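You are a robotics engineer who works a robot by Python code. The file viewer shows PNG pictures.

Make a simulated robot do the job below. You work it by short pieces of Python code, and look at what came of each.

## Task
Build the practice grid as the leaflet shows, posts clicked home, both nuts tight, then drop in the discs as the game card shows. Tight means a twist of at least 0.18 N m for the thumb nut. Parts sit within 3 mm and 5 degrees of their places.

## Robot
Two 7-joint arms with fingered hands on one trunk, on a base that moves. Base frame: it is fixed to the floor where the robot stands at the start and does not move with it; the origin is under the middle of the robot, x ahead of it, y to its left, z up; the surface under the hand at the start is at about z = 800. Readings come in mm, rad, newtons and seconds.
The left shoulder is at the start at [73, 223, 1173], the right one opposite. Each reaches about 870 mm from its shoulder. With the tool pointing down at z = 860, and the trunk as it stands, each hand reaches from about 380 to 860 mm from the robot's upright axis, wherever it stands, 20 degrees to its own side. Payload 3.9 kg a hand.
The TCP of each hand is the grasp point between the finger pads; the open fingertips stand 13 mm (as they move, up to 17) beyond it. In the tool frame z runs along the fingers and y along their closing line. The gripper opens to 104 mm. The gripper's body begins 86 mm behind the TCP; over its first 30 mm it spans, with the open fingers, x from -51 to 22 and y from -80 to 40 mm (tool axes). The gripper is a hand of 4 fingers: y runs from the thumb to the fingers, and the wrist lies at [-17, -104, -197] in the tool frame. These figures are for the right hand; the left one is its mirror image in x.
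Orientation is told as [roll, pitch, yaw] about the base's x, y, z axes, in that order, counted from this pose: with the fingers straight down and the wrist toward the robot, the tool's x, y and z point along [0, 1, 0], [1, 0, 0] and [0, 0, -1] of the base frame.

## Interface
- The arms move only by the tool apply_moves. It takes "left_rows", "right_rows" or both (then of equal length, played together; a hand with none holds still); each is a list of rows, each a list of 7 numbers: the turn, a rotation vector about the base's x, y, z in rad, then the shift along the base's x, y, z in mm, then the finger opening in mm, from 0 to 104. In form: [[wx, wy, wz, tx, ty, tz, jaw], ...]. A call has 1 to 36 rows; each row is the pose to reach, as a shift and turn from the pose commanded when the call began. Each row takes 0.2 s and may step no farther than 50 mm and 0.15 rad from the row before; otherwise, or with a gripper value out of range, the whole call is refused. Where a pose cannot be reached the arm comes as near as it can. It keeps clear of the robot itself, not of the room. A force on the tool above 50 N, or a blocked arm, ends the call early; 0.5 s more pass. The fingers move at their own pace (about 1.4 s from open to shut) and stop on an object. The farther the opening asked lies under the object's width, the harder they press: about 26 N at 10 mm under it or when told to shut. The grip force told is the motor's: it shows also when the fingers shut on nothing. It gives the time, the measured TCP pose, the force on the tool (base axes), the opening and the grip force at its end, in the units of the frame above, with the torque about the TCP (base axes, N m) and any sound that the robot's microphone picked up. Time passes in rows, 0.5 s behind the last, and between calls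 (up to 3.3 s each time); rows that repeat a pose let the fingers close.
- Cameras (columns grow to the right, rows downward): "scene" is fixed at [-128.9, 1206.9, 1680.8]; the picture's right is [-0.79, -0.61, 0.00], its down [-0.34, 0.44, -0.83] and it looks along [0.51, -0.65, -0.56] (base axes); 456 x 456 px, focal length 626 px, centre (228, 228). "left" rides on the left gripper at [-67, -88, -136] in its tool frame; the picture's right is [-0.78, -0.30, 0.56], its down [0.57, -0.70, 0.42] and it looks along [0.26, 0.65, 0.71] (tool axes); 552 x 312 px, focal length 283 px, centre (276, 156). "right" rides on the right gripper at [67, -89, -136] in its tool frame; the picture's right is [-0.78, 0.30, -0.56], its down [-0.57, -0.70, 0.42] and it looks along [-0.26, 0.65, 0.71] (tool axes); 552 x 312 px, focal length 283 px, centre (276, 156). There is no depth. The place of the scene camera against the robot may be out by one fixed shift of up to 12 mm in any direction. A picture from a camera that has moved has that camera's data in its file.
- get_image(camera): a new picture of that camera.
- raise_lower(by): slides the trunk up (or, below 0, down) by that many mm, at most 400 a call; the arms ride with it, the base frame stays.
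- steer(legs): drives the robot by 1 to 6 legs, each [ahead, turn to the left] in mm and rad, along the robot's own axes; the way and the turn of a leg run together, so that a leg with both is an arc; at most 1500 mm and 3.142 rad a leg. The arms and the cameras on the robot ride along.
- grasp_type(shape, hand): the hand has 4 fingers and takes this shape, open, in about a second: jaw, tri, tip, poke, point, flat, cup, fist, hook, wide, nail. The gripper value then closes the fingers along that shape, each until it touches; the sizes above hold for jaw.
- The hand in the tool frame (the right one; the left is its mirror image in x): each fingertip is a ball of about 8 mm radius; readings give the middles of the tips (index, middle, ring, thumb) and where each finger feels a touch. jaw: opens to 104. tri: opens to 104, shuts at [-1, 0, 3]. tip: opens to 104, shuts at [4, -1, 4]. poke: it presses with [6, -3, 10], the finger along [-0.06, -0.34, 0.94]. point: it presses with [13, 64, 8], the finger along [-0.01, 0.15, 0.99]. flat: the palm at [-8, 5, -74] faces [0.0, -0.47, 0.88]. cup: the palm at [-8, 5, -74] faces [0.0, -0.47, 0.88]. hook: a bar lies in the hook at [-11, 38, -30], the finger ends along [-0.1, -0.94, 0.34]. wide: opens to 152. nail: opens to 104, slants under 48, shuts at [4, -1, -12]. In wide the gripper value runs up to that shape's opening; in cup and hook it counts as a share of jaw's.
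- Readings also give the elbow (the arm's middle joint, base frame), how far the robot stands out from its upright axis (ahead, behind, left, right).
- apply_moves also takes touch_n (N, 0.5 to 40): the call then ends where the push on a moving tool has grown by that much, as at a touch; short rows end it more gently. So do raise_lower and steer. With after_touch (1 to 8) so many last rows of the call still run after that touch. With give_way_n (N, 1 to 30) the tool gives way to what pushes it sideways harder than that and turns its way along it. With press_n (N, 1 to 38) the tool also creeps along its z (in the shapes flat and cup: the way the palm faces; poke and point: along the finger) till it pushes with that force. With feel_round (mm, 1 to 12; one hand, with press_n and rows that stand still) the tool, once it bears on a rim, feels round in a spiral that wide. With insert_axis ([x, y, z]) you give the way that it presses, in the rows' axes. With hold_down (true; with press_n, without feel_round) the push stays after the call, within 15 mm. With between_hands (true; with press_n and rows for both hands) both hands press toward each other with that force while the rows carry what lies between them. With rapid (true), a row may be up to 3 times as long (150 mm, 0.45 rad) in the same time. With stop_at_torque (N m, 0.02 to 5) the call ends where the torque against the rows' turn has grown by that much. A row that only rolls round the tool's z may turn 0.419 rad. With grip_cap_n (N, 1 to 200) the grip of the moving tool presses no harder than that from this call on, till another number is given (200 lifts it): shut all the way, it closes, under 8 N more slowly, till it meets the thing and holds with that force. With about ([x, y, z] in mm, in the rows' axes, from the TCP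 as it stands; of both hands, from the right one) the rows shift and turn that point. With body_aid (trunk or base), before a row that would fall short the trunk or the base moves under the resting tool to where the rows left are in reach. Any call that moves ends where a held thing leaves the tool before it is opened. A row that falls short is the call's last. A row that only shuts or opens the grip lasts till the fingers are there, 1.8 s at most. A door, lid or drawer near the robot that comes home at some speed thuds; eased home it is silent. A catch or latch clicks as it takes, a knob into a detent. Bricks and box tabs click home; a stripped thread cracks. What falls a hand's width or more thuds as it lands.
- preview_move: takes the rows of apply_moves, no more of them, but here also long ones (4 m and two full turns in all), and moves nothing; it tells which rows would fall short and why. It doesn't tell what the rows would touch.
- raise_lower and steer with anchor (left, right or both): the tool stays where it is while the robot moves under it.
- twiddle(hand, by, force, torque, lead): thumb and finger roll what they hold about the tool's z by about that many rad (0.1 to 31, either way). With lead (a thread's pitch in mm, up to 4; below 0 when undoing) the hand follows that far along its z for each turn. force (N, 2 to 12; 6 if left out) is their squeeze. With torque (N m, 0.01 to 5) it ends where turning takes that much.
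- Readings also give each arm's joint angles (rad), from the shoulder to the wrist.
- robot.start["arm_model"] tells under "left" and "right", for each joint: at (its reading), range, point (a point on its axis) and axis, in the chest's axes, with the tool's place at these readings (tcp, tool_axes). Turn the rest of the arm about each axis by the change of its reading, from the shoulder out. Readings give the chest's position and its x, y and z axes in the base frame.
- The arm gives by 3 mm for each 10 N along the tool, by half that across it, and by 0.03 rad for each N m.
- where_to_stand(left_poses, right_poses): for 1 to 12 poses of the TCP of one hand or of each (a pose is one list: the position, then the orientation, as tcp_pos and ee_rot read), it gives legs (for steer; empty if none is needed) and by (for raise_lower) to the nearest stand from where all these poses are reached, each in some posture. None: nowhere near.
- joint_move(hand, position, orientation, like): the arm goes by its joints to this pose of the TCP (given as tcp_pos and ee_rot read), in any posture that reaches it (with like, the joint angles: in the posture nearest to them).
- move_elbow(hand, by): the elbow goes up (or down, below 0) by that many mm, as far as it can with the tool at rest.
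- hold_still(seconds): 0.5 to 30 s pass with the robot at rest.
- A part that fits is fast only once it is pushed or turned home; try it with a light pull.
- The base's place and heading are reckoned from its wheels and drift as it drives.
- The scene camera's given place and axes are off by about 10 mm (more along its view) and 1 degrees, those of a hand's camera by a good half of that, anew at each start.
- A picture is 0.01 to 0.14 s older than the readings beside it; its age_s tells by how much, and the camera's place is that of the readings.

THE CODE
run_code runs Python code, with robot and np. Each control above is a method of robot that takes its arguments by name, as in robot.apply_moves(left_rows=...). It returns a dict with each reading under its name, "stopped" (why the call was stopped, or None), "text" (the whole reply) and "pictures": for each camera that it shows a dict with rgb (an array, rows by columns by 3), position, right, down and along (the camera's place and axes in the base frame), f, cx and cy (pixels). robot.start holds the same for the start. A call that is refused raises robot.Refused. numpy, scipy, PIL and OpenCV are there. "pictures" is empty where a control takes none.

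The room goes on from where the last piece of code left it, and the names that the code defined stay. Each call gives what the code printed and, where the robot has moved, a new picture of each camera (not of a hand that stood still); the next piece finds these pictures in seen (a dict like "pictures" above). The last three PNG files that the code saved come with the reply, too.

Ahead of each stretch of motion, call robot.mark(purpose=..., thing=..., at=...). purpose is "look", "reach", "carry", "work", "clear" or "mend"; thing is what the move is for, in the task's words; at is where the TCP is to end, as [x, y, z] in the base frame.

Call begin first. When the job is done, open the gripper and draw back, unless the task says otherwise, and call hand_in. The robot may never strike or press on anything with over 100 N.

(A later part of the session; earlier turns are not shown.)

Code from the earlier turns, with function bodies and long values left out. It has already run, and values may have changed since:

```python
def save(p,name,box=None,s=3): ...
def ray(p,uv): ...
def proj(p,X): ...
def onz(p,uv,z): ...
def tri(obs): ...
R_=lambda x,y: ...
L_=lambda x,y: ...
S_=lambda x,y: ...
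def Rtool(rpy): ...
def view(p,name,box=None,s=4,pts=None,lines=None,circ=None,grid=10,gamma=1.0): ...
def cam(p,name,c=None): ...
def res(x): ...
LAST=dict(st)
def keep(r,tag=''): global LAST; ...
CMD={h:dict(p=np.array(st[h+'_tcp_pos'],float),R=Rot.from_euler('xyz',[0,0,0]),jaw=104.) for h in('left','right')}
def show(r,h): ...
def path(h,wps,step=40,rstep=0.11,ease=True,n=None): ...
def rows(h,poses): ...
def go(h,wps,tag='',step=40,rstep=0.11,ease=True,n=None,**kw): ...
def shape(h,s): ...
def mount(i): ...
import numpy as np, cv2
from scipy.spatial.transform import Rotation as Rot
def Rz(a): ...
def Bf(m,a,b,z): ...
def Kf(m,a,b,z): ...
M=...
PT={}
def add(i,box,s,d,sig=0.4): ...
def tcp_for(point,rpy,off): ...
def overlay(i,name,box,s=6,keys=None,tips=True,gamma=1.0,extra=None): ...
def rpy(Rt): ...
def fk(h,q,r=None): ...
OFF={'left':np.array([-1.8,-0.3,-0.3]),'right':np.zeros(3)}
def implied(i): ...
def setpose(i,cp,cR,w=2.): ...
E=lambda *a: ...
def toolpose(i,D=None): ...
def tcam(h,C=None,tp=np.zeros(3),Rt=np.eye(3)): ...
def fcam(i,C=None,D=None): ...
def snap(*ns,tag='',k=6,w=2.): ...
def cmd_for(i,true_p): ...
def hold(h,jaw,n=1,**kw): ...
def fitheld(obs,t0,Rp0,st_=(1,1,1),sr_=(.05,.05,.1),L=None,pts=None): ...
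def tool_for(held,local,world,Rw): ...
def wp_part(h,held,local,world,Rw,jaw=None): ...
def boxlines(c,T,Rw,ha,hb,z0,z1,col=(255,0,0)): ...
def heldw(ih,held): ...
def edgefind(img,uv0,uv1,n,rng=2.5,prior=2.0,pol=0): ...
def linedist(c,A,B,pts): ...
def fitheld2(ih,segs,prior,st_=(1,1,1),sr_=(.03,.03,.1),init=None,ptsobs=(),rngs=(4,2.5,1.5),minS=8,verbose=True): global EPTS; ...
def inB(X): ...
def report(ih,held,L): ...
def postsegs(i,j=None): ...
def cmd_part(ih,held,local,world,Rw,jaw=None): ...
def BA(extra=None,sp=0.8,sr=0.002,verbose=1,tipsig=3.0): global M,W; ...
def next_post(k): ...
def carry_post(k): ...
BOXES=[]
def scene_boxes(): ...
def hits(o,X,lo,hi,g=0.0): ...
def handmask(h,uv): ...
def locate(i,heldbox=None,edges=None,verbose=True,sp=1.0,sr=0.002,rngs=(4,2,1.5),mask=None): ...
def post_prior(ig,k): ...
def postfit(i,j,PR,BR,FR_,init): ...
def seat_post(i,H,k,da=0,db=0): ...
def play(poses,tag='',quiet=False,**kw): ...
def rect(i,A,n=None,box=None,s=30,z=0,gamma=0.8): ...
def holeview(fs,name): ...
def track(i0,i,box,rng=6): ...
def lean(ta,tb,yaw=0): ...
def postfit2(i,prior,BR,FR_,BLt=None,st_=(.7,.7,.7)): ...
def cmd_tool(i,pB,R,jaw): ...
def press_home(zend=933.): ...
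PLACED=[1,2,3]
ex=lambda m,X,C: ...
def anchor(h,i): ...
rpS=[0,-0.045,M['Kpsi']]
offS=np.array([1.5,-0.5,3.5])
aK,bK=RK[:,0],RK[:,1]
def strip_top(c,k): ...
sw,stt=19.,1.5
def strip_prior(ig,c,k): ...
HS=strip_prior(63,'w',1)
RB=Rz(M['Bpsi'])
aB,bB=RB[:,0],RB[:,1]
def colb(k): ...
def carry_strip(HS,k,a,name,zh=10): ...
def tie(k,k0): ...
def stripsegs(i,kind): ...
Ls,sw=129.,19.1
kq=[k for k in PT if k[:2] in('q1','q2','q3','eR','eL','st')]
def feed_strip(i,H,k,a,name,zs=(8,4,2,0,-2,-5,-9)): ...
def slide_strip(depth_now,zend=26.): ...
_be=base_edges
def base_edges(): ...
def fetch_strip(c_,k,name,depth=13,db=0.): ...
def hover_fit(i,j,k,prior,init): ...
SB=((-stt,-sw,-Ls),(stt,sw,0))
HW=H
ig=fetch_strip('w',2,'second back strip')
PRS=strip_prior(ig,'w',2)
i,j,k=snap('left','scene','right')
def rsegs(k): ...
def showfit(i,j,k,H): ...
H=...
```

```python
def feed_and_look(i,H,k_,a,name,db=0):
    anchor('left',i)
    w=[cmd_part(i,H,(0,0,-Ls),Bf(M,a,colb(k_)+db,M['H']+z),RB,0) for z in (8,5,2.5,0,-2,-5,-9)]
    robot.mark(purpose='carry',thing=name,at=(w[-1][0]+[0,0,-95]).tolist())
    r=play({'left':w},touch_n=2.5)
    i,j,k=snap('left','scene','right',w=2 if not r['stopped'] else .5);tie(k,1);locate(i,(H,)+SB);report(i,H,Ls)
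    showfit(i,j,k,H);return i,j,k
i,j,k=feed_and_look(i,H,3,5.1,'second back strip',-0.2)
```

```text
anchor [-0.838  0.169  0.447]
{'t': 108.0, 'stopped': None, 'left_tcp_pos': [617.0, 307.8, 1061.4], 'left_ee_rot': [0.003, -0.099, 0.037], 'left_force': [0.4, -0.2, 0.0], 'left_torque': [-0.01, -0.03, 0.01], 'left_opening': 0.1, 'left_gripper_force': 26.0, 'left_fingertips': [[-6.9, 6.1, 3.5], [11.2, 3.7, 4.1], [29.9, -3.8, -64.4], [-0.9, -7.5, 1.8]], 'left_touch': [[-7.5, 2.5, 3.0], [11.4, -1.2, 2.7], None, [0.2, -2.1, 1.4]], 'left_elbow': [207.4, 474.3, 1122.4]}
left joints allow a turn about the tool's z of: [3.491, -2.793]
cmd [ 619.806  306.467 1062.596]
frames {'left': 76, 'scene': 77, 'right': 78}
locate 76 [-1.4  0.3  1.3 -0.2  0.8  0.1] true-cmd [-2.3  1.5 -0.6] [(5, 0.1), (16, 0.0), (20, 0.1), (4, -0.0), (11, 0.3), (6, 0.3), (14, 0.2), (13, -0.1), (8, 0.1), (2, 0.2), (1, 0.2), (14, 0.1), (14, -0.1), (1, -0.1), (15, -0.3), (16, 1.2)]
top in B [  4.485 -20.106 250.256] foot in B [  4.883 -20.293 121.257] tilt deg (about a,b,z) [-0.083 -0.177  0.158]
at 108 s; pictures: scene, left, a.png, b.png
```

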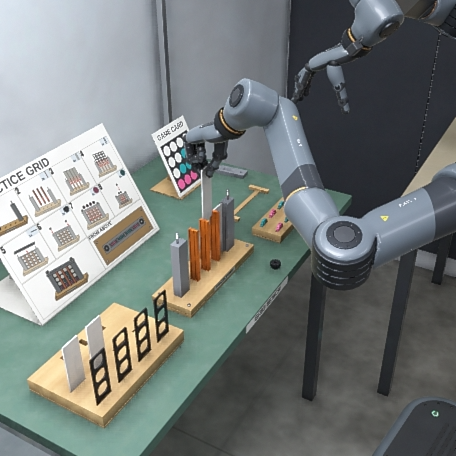

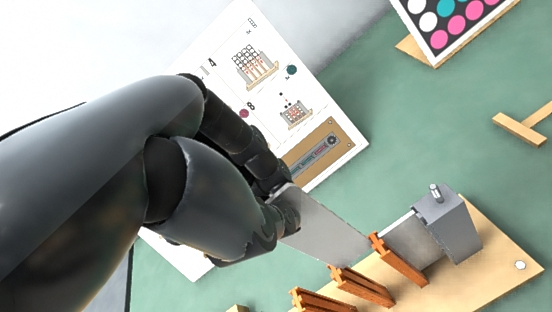

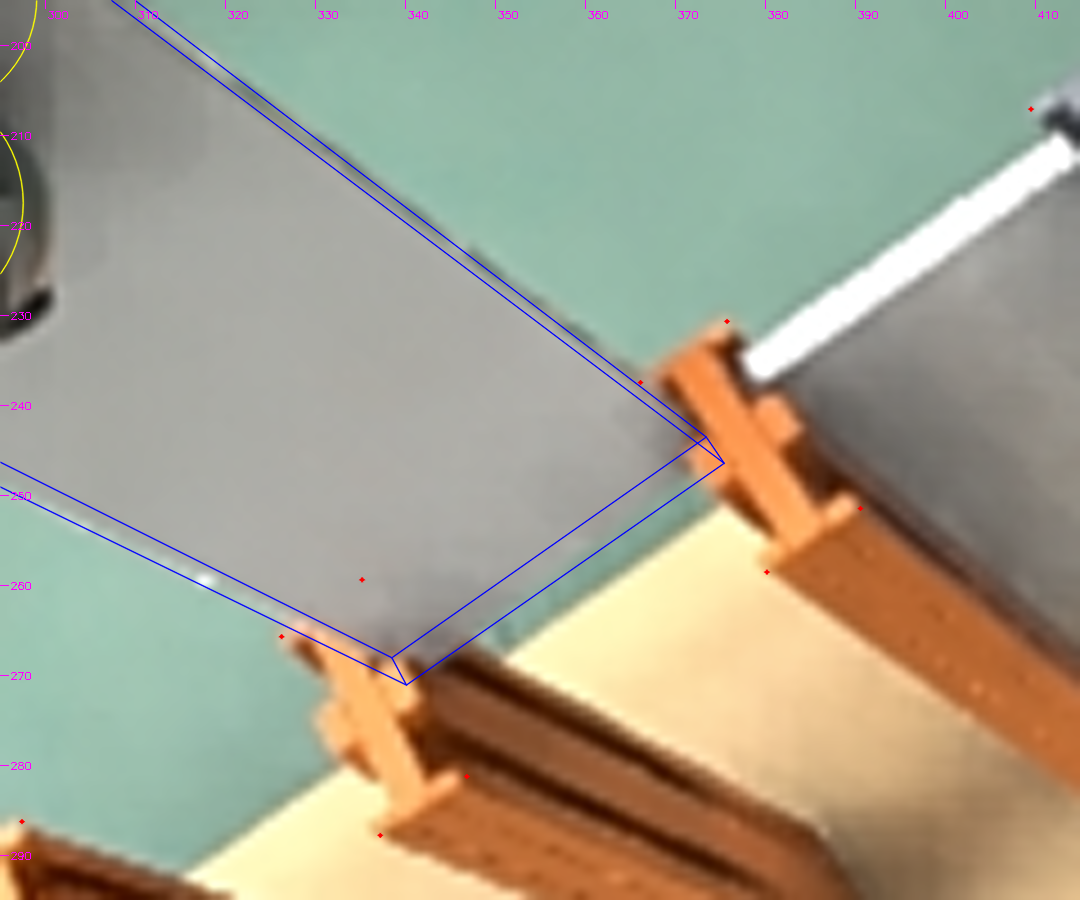

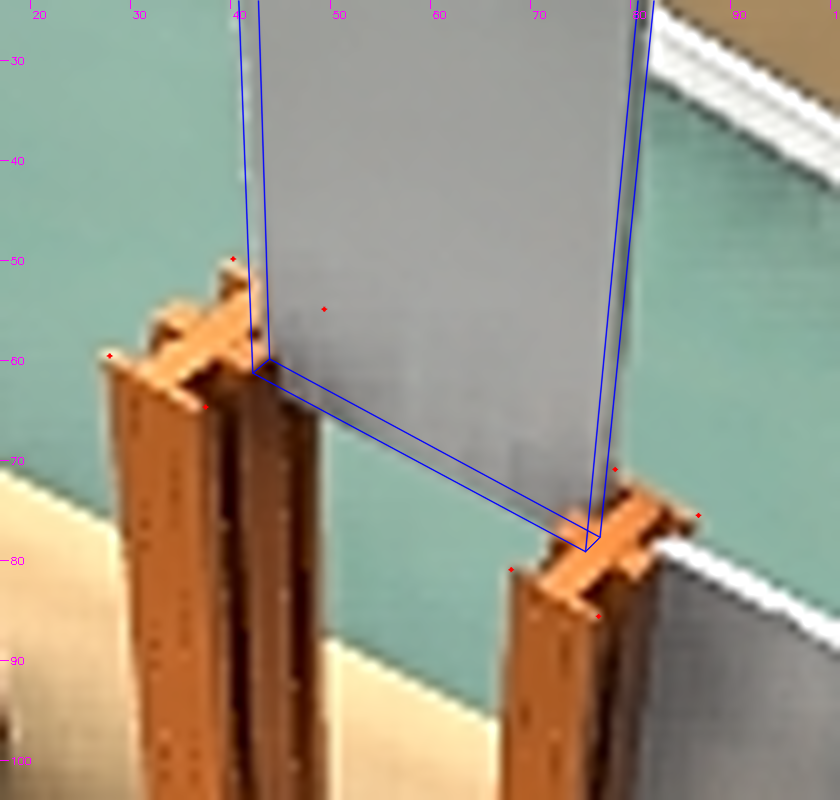

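```python
def slide_strip(i,H,k_,a,zend=26.):
    T,Rw=heldw(i,H);top=inB(T);c=CMD['left'];d=top[2]-Ls-zend;n=int(np.ceil(d/10))
    lat=(np.clip(a-top[0],-2,2)*aB+np.clip(colb(k_)-top[1],-2,2)*bB)*0.8
    r=play({'left':[(c['p']+lat*min(1,(q+1)/2)+[0,0,-d*(q+1)/n],c['R'],0) for q in range(n)]},touch_n=8)
    if r['stopped']: return False
    c=CMD['left']
    robot.mark(purpose='clear',thing='strip',at=(c['p']+[0,0,30]).tolist())
    r=play({'left':[(c['p'],c['R'],22)]},quiet=True)
    i=snap('left');overlay(i,'c.png',(230,100,552,312),3,kq);BOXES.append(((a-1.5,colb(k_)-19,0),(a+1.5,colb(k_)+19,129)))
    return True
def mixH(A,B,f=.5): return (A[0]*(1-f)+B[0]*f,Rot.from_matrix([A[1],B[1]]).mean([1-f,f]).as_matrix())
def bring_strip(c_,kr,k_,a,name,Hprior,**kw):
    ig=fetch_strip(c_,kr,name,**kw)
    PRS=strip_prior(ig,c_,kr);tc=LAST['left_touch']
    assert LAST['left_gripper_force']>15 and sum(t is not None for t in tc)>=3
    ft=np.array(LAST['left_fingertips']);PRS[0][1]=((ft[0,1]+ft[1,1])/2+ft[3,1])/2-0.3
    r=play({'left':carry_strip(Hprior,k_,a,name,10)})
    i,j,k=snap('left','scene','right');tie(k,1);locate(i,(Hprior,)+SB)
    return i,j,k,PRS
def fit3(i,j,k,PRS,init,useR=True,bottom=True):
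    sg=stripsegs(i,'left')[:3 if bottom else 2]+(rsegs(k) if useR else [])+stripsegs(j,'scene')
    H=fitheld2(i,sg,PRS,init=init,st_=(.6,1.2,.6),sr_=(.03,.04,.07),rngs=(5,3,2,1.5),minS=4);report(i,H,Ls);showfit(i,j,k,H);return H
assert slide_strip(i,H,3,5.3)
HW2=H;HP=mixH(HW,HW2)
i,j,k,PRS=bring_strip('w',3,2,5.3,'third back strip',HP)
H=fit3(i,j,k,PRS,HP)
```

```text
{'t': 112.3, 'stopped': None, 'left_tcp_pos': [619.0, 307.2, 963.8], 'left_ee_rot': [0.003, -0.097, 0.038], 'left_force': [-0.7, 0.1, 1.3], 'left_torque': [0.01, 0.02, 0.01], 'left_opening': 0.1, 'left_gripper_force': 25.7, 'left_fingertips': [[-6.9, 6.1, 3.5], [11.2, 3.7, 4.1], [29.9, -3.8, -64.4], [-0.9, -7.5, 1.8]], 'left_touch': [[-7.9, 2.5, 2.7], [10.7, -1.0, 2.7], None, [-0.4, -2.0, 4.1]], 'left_elbow': [188.7, 479.0, 1085.6]}
left joints allow a turn about the tool's z of: [3.491, -2.269]
cmd [620.629 305.247 967.34 ]
frames {'left': 79}
{'t': 119.1, 'stopped': None, 'left_tcp_pos': [572.7, 685.3, 923.2], 'left_ee_rot': [0.0, -0.045, 0.133], 'left_force': [0.4, 0.0, 0.1], 'left_mean force': [0.81, 0.29, 0.23], 'left_torque': [0.0, -0.02, -0.04], 'left_opening': 0.2, 'left_gripper_force': 25.7, 'left_fingertips': [[-7.1, 4.5, 2.7], [10.5, 5.2, 3.7], [30.0, -6.5, -62.1], [1.1, -8.9, 1.9]], 'left_touch': [[-7.7, -0.1, 3.0], [11.2, 0.0, 3.3], None, [0.8, -3.2, 1.7]], 'left_elbow': [161.4, 493.6, 1110.4]}
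left joints allow a turn about the tool's z of: [0.349, -1.92]
cmd [571.891 684.583 925.099]
frames {'left': 80}
{'t': 122.9, 'stopped': None, 'left_tcp_pos': [612.2, 348.7, 1078.7], 'left_ee_rot': [0.002, -0.079, 0.056], 'left_force': [0.0, 0.4, 0.1], 'left_torque': [-0.01, -0.01, -0.01], 'left_opening': 0.2, 'left_gripper_force': 26.5, 'left_fingertips': [[-7.1, 4.5, 2.7], [10.9, 3.7, 2.1], [29.9, -5.1, -64.8], [0.0, -9.4, 1.8]], 'left_touch': [[-8.0, 0.0, 3.1], [10.4, -0.5, 2.5], None, [1.4, -3.8, 2.4]], 'left_elbow': [187.0, 492.3, 1156.4]}
left joints allow a turn about the tool's z of: [2.269, -2.793]
cmd [ 613.842  348.74  1082.02 ]
frames {'left': 81, 'scene': 82, 'right': 83}
locate 81 [ 0.   1.7  2.9 -0.6  1.6 -1.4] true-cmd [-2.6  1.6 -2.9] [(13, -0.1), (10, -0.1), (13, 0.1), (2, 0.1), (5, -0.1), (11, 0.3), (4, -0.5), (13, 0.4), (12, -1.5), (8, 0.1), (2, -0.1), (2, 0.1), (12, -0.1), (12, -0.1), (1, -0.1), (1, -0.1), (12, 0.1), (12, -0.1), (1, -0.0), (14, 0.3), (14, -0.2)]
held [ 0.019 -0.074  0.169] [0.219 1.425 3.245] edge res [(81, 12, 0.42), (81, 8, -0.16), (81, 8, 0.01), (83, 8, 0.11), (83, 6, -0.25), (82, 8, -0.41), (82, 8, -0.32), (82, 4, 0.29)]
top in B [  2.039  22.94  267.22 ] foot in B [  3.087  23.701 138.226] tilt deg (about a,b,z) [ 0.342 -0.463 -0.915]
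at 123 s; pictures: scene, left, c.png, a.png, b.png
```

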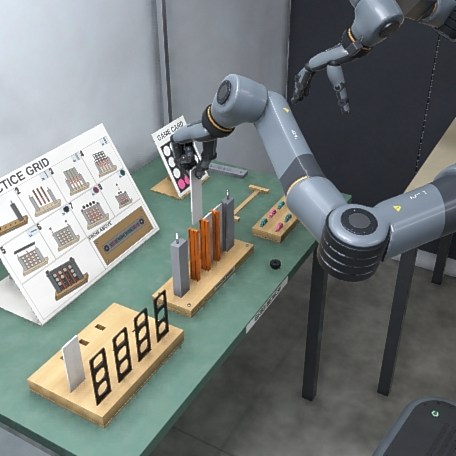

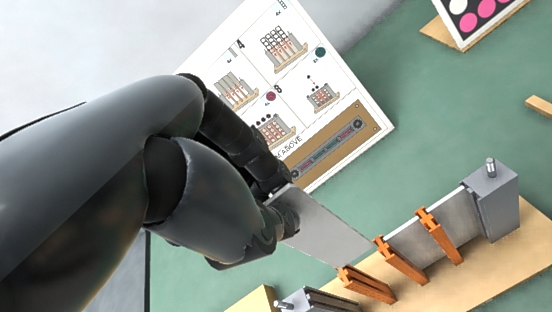

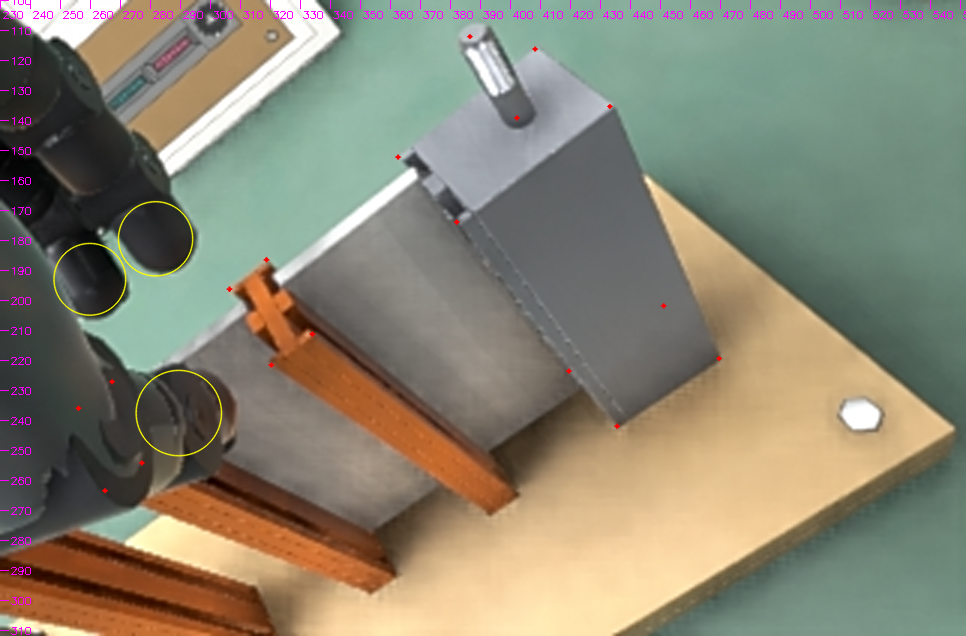

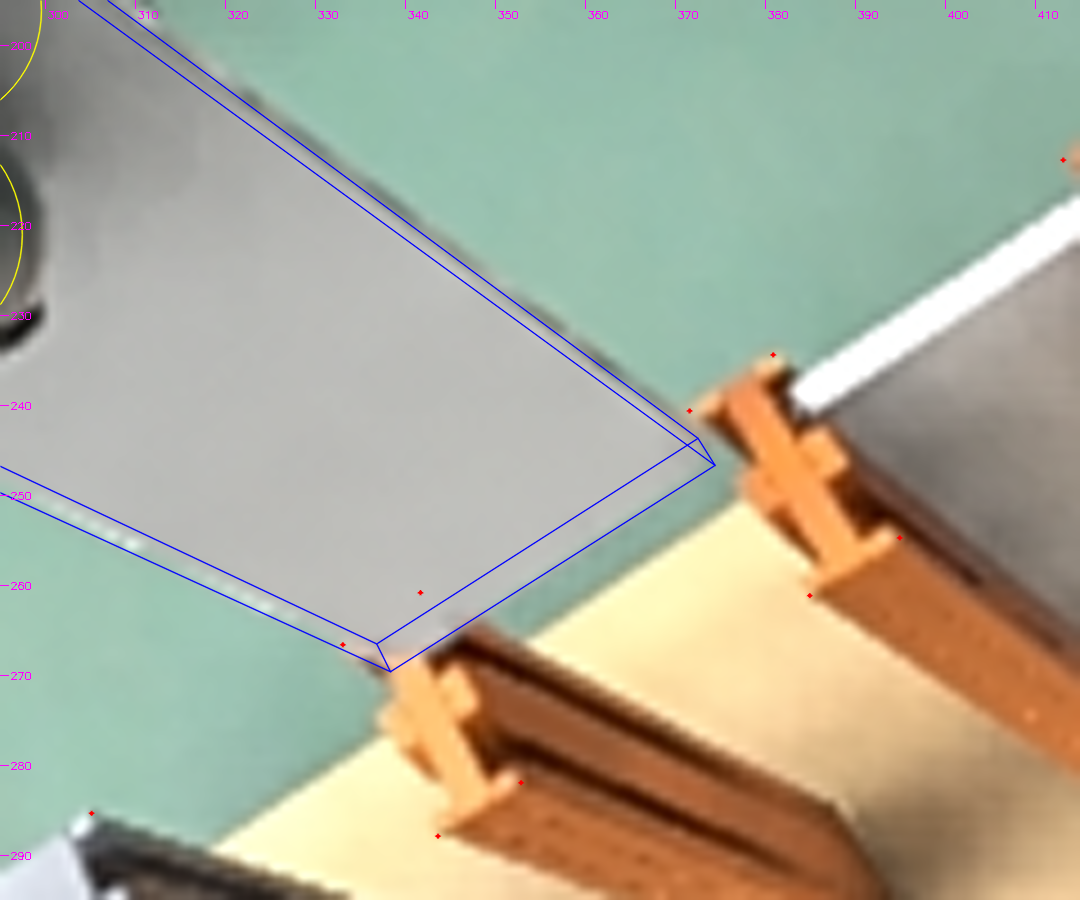

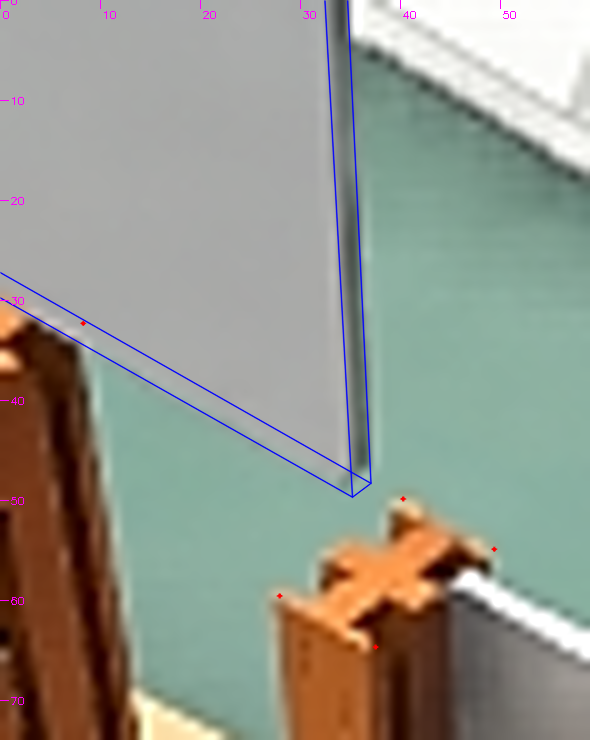

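```python
_ss=stripsegs
def stripsegs(i,kind):
    S=_ss(i,kind)
    if kind=='left': S[0]=(i,(-stt,-sw,-25),(-stt,-sw,-Ls+6),12)
    return S
H0=(H[0]+H[1]@[0,-1,0],H[1])
H=fitheld2(i,stripsegs(i,'left')+rsegs(k)+stripsegs(j,'scene'),PRS,init=H0,st_=(.6,1.2,.6),sr_=(.03,.04,.07),rngs=(1.5,1.2),minS=4);report(i,H,Ls)
i,j,k=feed_and_look(i,H,2,5.3,'third back strip',0)
```

```text
held [-0.167 -1.156  0.603] [0.521 1.431 4.081] edge res [(81, 12, -0.16), (81, 8, 0.11), (81, 8, 0.08), (83, 8, 0.06), (83, 6, 0.39), (82, 8, 0.01), (82, 8, -0.14), (82, 4, 0.26)]
top in B [  1.762  21.875 267.644] foot in B [  2.817  23.29  138.656] tilt deg (about a,b,z) [ 0.629 -0.468 -0.074]
anchor [-1.083  1.845 -2.55 ]
{'t': 124.7, 'stopped': None, 'left_tcp_pos': [617.0, 348.4, 1063.1], 'left_ee_rot': [-0.009, -0.077, 0.058], 'left_force': [-0.9, 0.3, -0.9], 'left_torque': [-0.02, 0.0, 0.0], 'left_opening': 0.2, 'left_gripper_force': 26.1, 'left_fingertips': [[-7.1, 4.5, 2.7], [10.9, 3.7, 2.1], [29.9, -5.1, -64.8], [-0.3, -8.2, 2.3]], 'left_touch': [[-8.0, 1.0, 2.9], [10.7, -1.1, 2.8], None, [0.9, -2.6, 1.9]], 'left_elbow': [187.7, 491.1, 1148.1]}
left joints allow a turn about the tool's z of: [2.269, -2.793]
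cmd [ 616.209  350.816 1062.357]
frames {'left': 84, 'scene': 85, 'right': 86}
locate 84 [-1.5 -0.9  1.   0.7 -0.4  0.5] true-cmd [ 0.2 -1.3  0.9] [(6, -0.3), (10, -0.0), (23, 0.1), (4, 0.0), (5, -0.2), (12, 0.4), (4, -0.3), (13, 0.1), (12, -1.6), (9, 0.3), (2, -0.1), (2, 0.2), (12, -0.1), (12, -0.1), (2, -0.0), (13, 0.1), (13, 0.0), (1, -0.0), (13, 0.4), (14, -0.2)]
top in B [  6.775  20.486 251.727] foot in B [  7.451  20.256 122.729] tilt deg (about a,b,z) [-0.102 -0.3   -0.136]
at 125 s; pictures: scene, left, a.png, b.png
```

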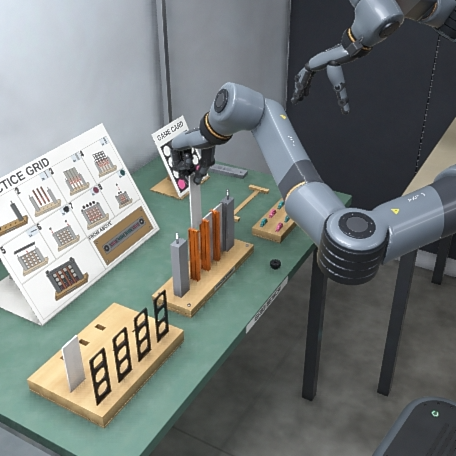

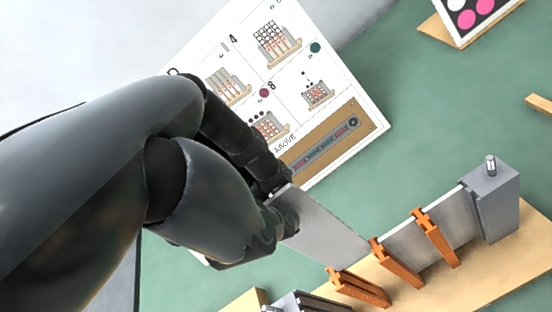

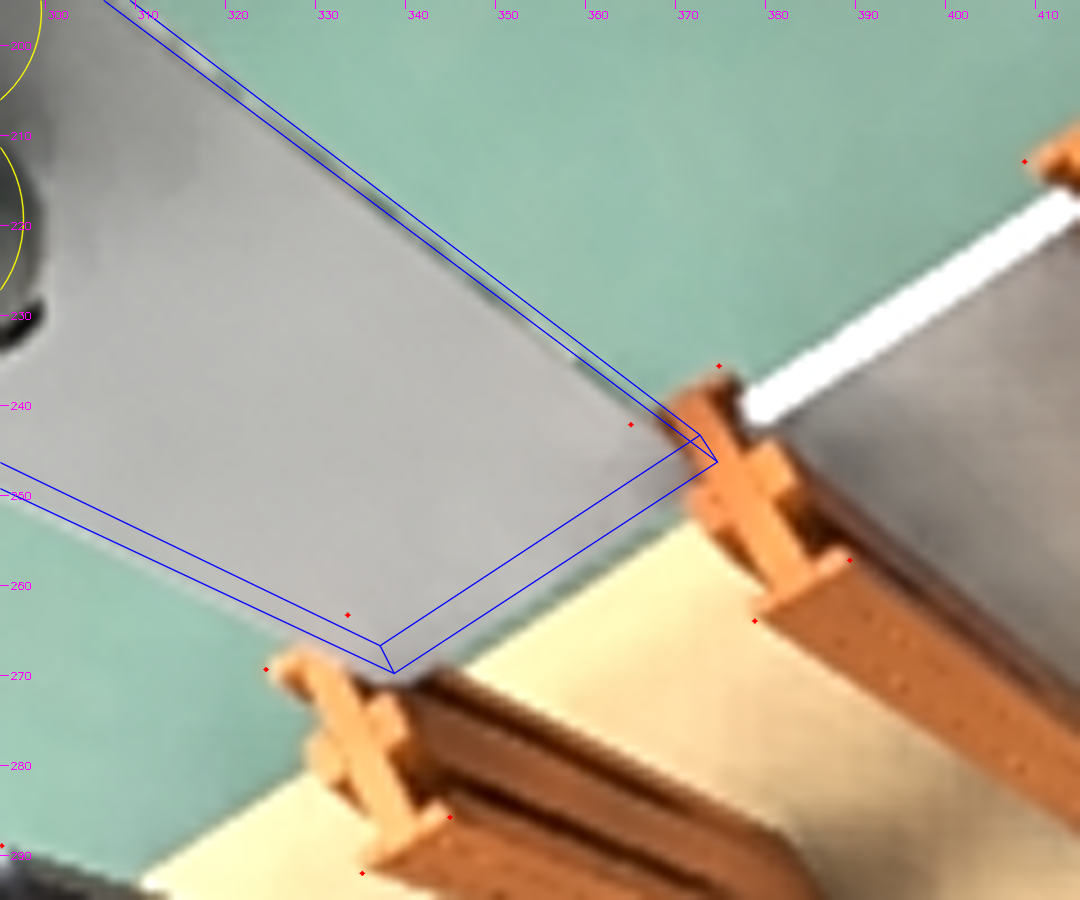

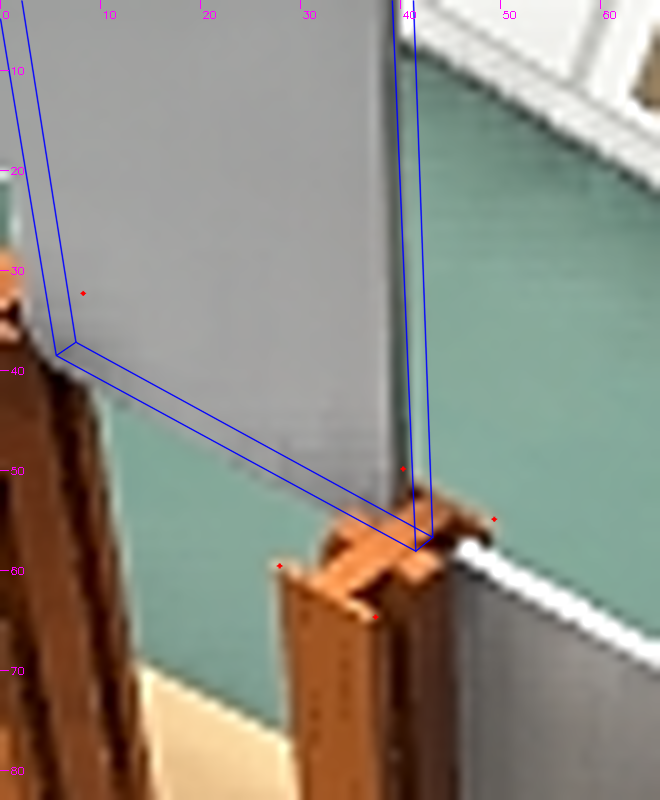

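```python
HW3=H
assert slide_strip(i,H,2,5.3)
HP=mixH(HP,HW3,.4)
i,j,k,PRS=bring_strip('w',4,1,5.3,'fourth back strip',HP)
H=fit3(i,j,k,PRS,HP,useR=False)
uv=proj(fcam(j),heldw(i,H)[0]+[0,0,-Ls]).astype(int)
overlay(j,'b.png',(uv[0]-25,uv[1]-60,uv[0]+25,uv[1]+25),10,kq,tips=False,extra=boxlines(fcam(j),*heldw(i,H),stt,sw,0,-Ls,(0,0,255)))
```

```text
{'t': 129.1, 'stopped': None, 'left_tcp_pos': [613.8, 349.4, 964.4], 'left_ee_rot': [-0.009, -0.077, 0.058], 'left_force': [0.2, -0.6, -0.8], 'left_torque': [0.01, -0.04, -0.02], 'left_opening': 0.2, 'left_gripper_force': 26.3, 'left_fingertips': [[-7.1, 4.5, 2.7], [10.9, 3.7, 2.1], [29.5, -4.6, -64.3], [0.8, -9.2, 2.0]], 'left_touch': [[-8.1, -0.4, 2.6], [11.2, -0.6, 3.6], None, [1.2, -2.9, 1.7]], 'left_elbow': [170.9, 492.8, 1111.7]}
left joints allow a turn about the tool's z of: [3.316, -2.269]
cmd [614.904 351.664 965.63 ]
frames {'left': 87}
{'t': 135.5, 'stopped': None, 'left_tcp_pos': [563.5, 742.2, 925.6], 'left_ee_rot': [-0.001, -0.046, 0.139], 'left_force': [0.4, -1.0, 0.0], 'left_mean force': [-0.19, -0.15, 0.15], 'left_torque': [0.01, 0.01, 0.02], 'left_opening': 0.1, 'left_gripper_force': 26.4, 'left_fingertips': [[-7.3, 5.7, 4.8], [10.7, 6.3, 2.8], [30.0, -7.4, -56.9], [0.9, -7.2, 2.2]], 'left_touch': [[-7.5, 1.8, 3.7], [11.6, 0.8, 2.9], None, [1.2, -0.9, 2.7]], 'left_elbow': [222.1, 474.2, 1128.8]}
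left joints allow a turn about the tool's z of: [0.0, -1.745]
cmd [563.719 744.118 925.099]
frames {'left': 88}
{'t': 139.4, 'stopped': None, 'left_tcp_pos': [608.6, 390.7, 1080.7], 'left_ee_rot': [-0.001, -0.074, 0.061], 'left_force': [0.8, 0.2, -0.4], 'left_torque': [-0.01, 0.01, 0.0], 'left_opening': 0.1, 'left_gripper_force': 26.1, 'left_fingertips': [[-7.3, 5.7, 4.8], [11.0, 4.8, 3.5], [30.5, -4.1, -64.1], [0.9, -7.2, 2.2]], 'left_touch': [[-7.0, 0.8, 5.1], [11.3, 1.2, 2.3], None, [0.5, -1.5, 2.8]], 'left_elbow': [164.3, 502.7, 1171.0]}
left joints allow a turn about the tool's z of: [1.92, -2.793]
cmd [ 608.977  392.69  1081.766]
frames {'left': 89, 'scene': 90, 'right': 91}
locate 89 [-0.4  0.6 -0.8  0.4 -0.5  0.8] true-cmd [-0.5 -1.3  0.5] [(9, 0.2), (12, -0.2), (2, 0.2), (8, -0.3), (2, 0.5), (1, -0.3), (13, -0.1), (1, -0.1), (6, -0.2), (4, 0.8), (14, -1.9), (6, 0.3), (2, -0.2), (2, 0.2), (12, -0.9), (12, 0.8), (2, -0.2), (1, 0.4), (11, 0.5), (11, 0.1), (1, -0.0), (12, 0.6), (12, 0.5)]
held [-0.008  0.751 -0.069] [-0.231  1.332  0.255] edge res [(89, 12, 0.02), (89, 8, 0.03), (89, 8, 0.01), (90, 8, 0.12), (90, 8, 0.09), (90, 4, 0.12)]
top in B [  6.499  66.197 268.76 ] foot in B [  7.244  65.508 139.764] tilt deg (about a,b,z) [-0.294 -0.342 -4.13 ]
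at 139 s; pictures: scene, left, c.png, a.png, b.png
```

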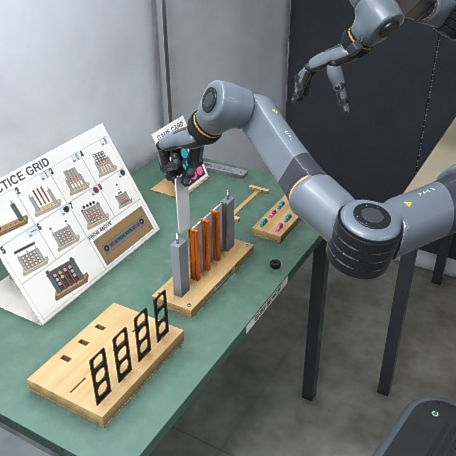

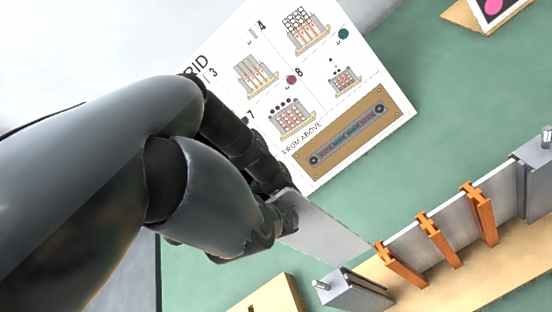

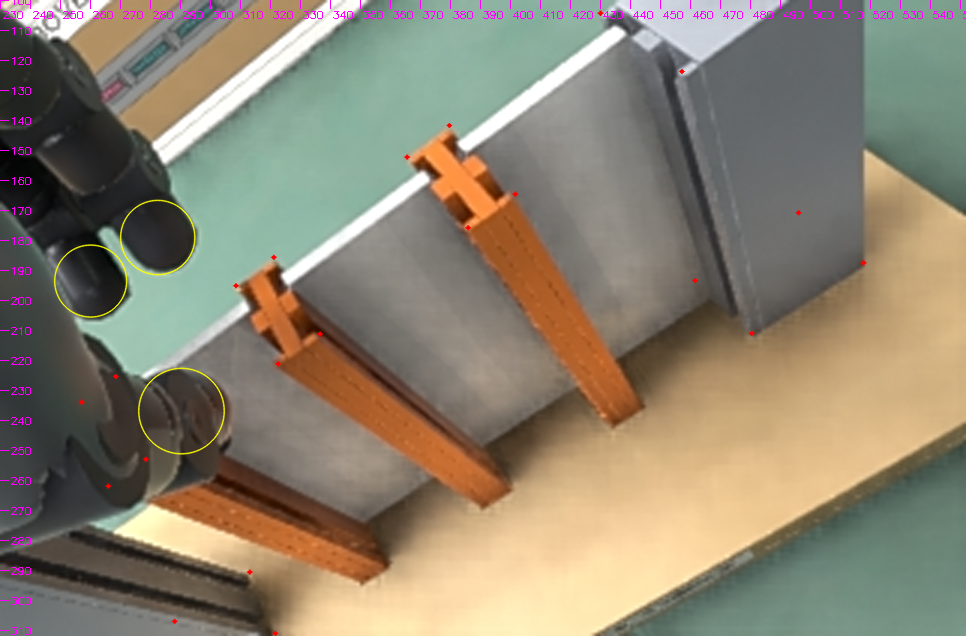

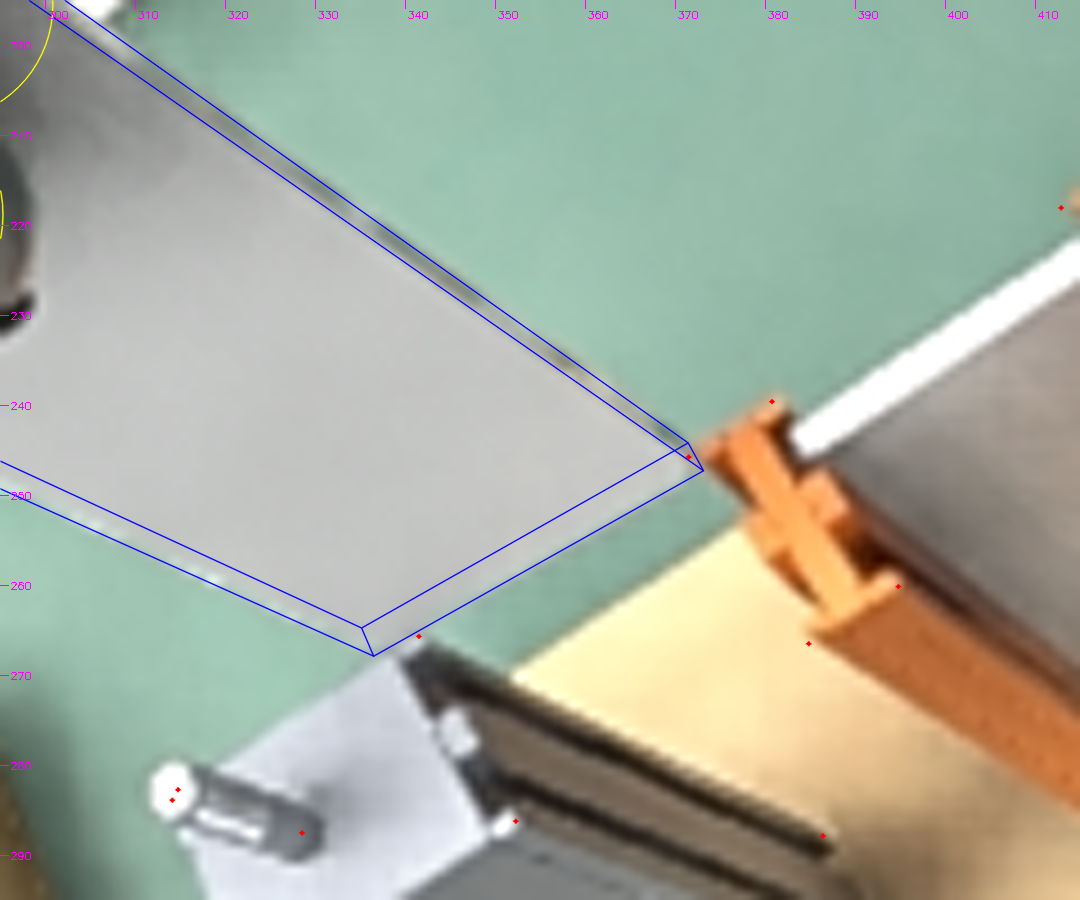

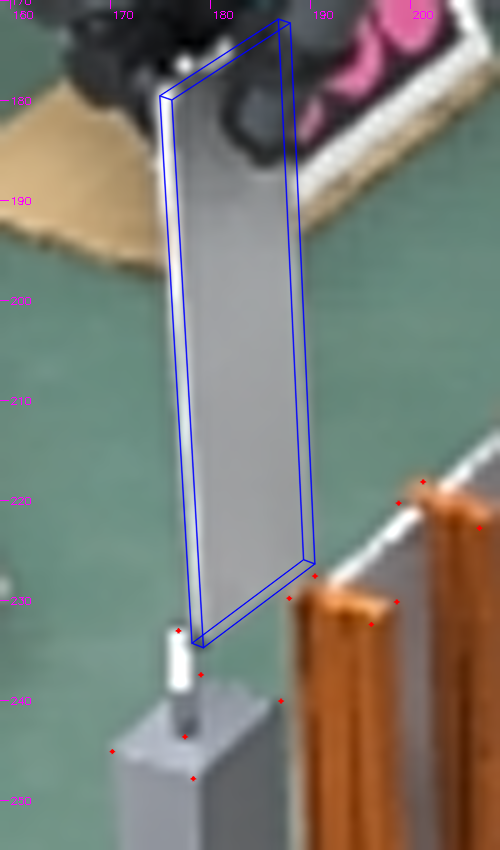

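```python
HW4=H
def showfit(i,j,k,H):
    overlay(i,'a.png',(295,195,415,295),9,kq,extra=boxlines(fcam(i),*heldw(i,H),stt,sw,0,-Ls,(0,0,255)))
    uv=proj(fcam(k),heldw(i,H)[0]+[0,0,-Ls]).astype(int)
    if uv[0]>0: overlay(k,'b.png',(uv[0]-42,uv[1]-45,uv[0]+42,uv[1]+35),10,kq,tips=False,extra=boxlines(fcam(k),*heldw(i,H),stt,sw,0,-Ls,(0,0,255)))
    else:
        uv=proj(fcam(j),heldw(i,H)[0]+[0,0,-Ls]).astype(int)
        overlay(j,'b.png',(uv[0]-25,uv[1]-60,uv[0]+25,uv[1]+25),10,kq,tips=False,extra=boxlines(fcam(j),*heldw(i,H),stt,sw,0,-Ls,(0,0,255)))
i,j,k=feed_and_look(i,H,1,5.3,'fourth back strip',-0.3)
```

```text
anchor [ 1.019 -1.058  0.795]
{'t': 141.2, 'stopped': None, 'left_tcp_pos': [609.3, 388.8, 1064.2], 'left_ee_rot': [0.004, -0.067, 0.125], 'left_force': [0.3, 0.2, 0.2], 'left_torque': [0.03, 0.04, 0.03], 'left_opening': 0.1, 'left_gripper_force': 26.2, 'left_fingertips': [[-7.3, 5.7, 4.8], [11.1, 6.3, 3.7], [30.5, -4.1, -64.1], [0.5, -6.6, 2.2]], 'left_touch': [[-6.8, 1.5, 3.5], [11.8, 1.2, 3.2], None, [1.5, -1.7, 3.0]], 'left_elbow': [168.6, 500.1, 1170.1]}
left joints allow a turn about the tool's z of: [2.094, -2.793]
cmd [ 609.113  390.419 1064.337]
frames {'left': 92, 'scene': 93, 'right': 94}
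locate 92 [-0.4 -1.  -3.6  0.3 -0.4  1.5] true-cmd [-0.4 -0.8  1.5] [(22, -0.2), (3, 0.3), (8, -0.3), (1, 1.0), (8, -0.3), (15, -0.2), (3, -0.1), (7, 0.0), (15, -1.8), (4, 0.5), (3, -0.5), (2, 0.1), (12, -0.6), (13, 0.9), (2, -0.3), (2, 0.3), (12, 0.4), (12, 0.2), (2, 0.1), (13, 0.5), (13, 0.5)]
top in B [  6.28   64.209 252.408] foot in B [  6.425  64.247 123.408] tilt deg (about a,b,z) [ 0.017 -0.065 -0.324]
at 141 s; pictures: scene, left, a.png, b.png
```

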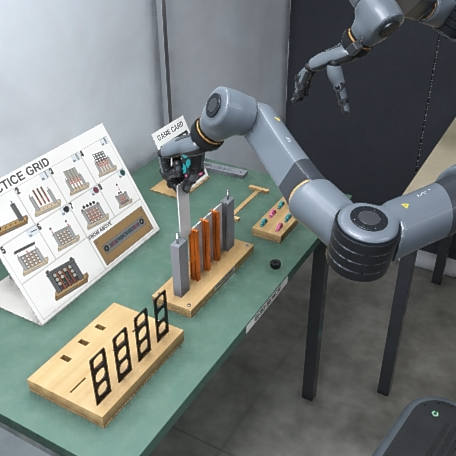

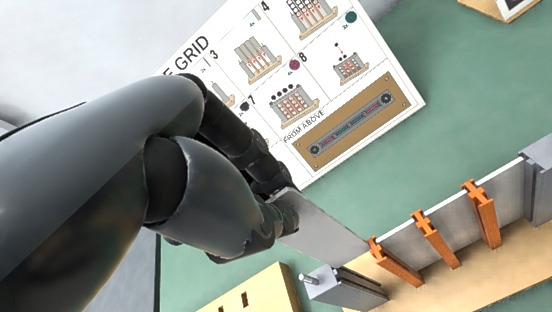

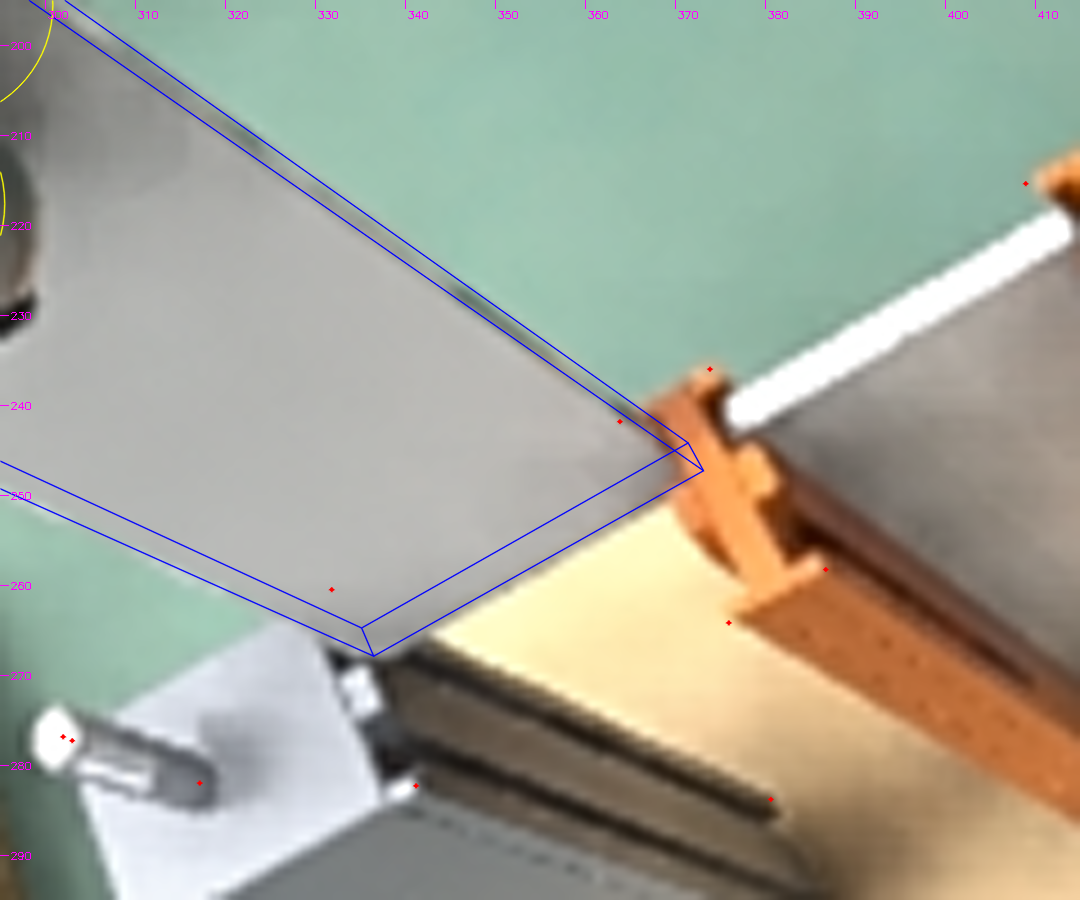

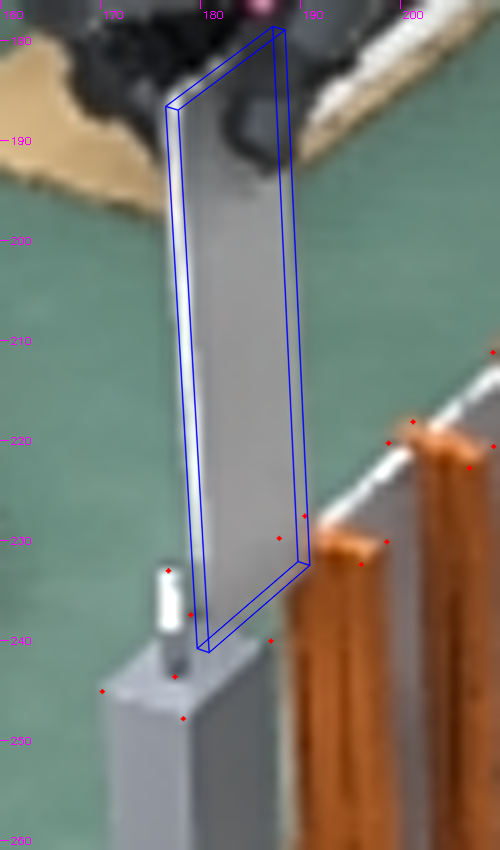

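```python
assert slide_strip(i,H,1,5.3,zend=30)
c=CMD['left']
g=tcp_for(strip_top('k',1)+[0,0,-13],rpS,offS)-OFF['left']
robot.mark(purpose='reach',thing='first front strip',at=g.tolist())
pb=inB(c['p']);over=Bf(M,pb[0]-5,118,0);over[2]=1003
r=go('left',[(np.r_[c['p'][:2],1000],None,22),(over,rpS,22),(g+[0,0,68]-25*bK,rpS,22),(g+[0,0,42],rpS,22)],step=38)
i,j=snap('left','scene')
overlay(i,'a.png',(255,180,415,312),8,[k for k in PT if k[:2] in('k1','k2','ra')],gamma=.7)
```

```text
{'t': 145.3, 'stopped': None, 'left_tcp_pos': [607.3, 390.4, 970.2], 'left_ee_rot': [0.006, -0.07, 0.127], 'left_force': [-0.2, 0.6, -0.8], 'left_torque': [-0.01, 0.01, 0.0], 'left_opening': 0.1, 'left_gripper_force': 26.2, 'left_fingertips': [[-7.3, 5.7, 4.8], [11.2, 5.8, 3.8], [30.5, -4.1, -64.1], [0.5, -6.6, 2.2]], 'left_touch': [[-7.2, 1.4, 3.8], [10.0, 1.0, 2.5], None, [0.0, -2.3, 3.6]], 'left_elbow': [156.7, 501.4, 1139.3]}
left joints allow a turn about the tool's z of: [3.316, -2.443]
cmd [608.224 391.152 970.93 ]
frames {'left': 95}
{'t': 149.0, 'stopped': None, 'left_tcp_pos': [528.4, 556.2, 966.6], 'left_ee_rot': [0.001, -0.046, 0.133], 'left_force': [-0.4, -0.2, 0.2], 'left_torque': [-0.05, -0.03, -0.01], 'left_opening': 21.4, 'left_gripper_force': 0.0, 'left_fingertips': [[-8.1, 18.5, 4.0], [11.0, 18.7, 3.5], [30.3, -7.0, -54.0], [-0.3, -19.9, 3.2]], 'left_elbow': [97.1, 482.3, 1294.2]}
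left joints allow a turn about the tool's z of: [0.0, 0.0]
cmd [529.061 557.442 966.011]
frames {'left': 96, 'scene': 97}
at 149 s; pictures: scene, left, c.png, a.png
```

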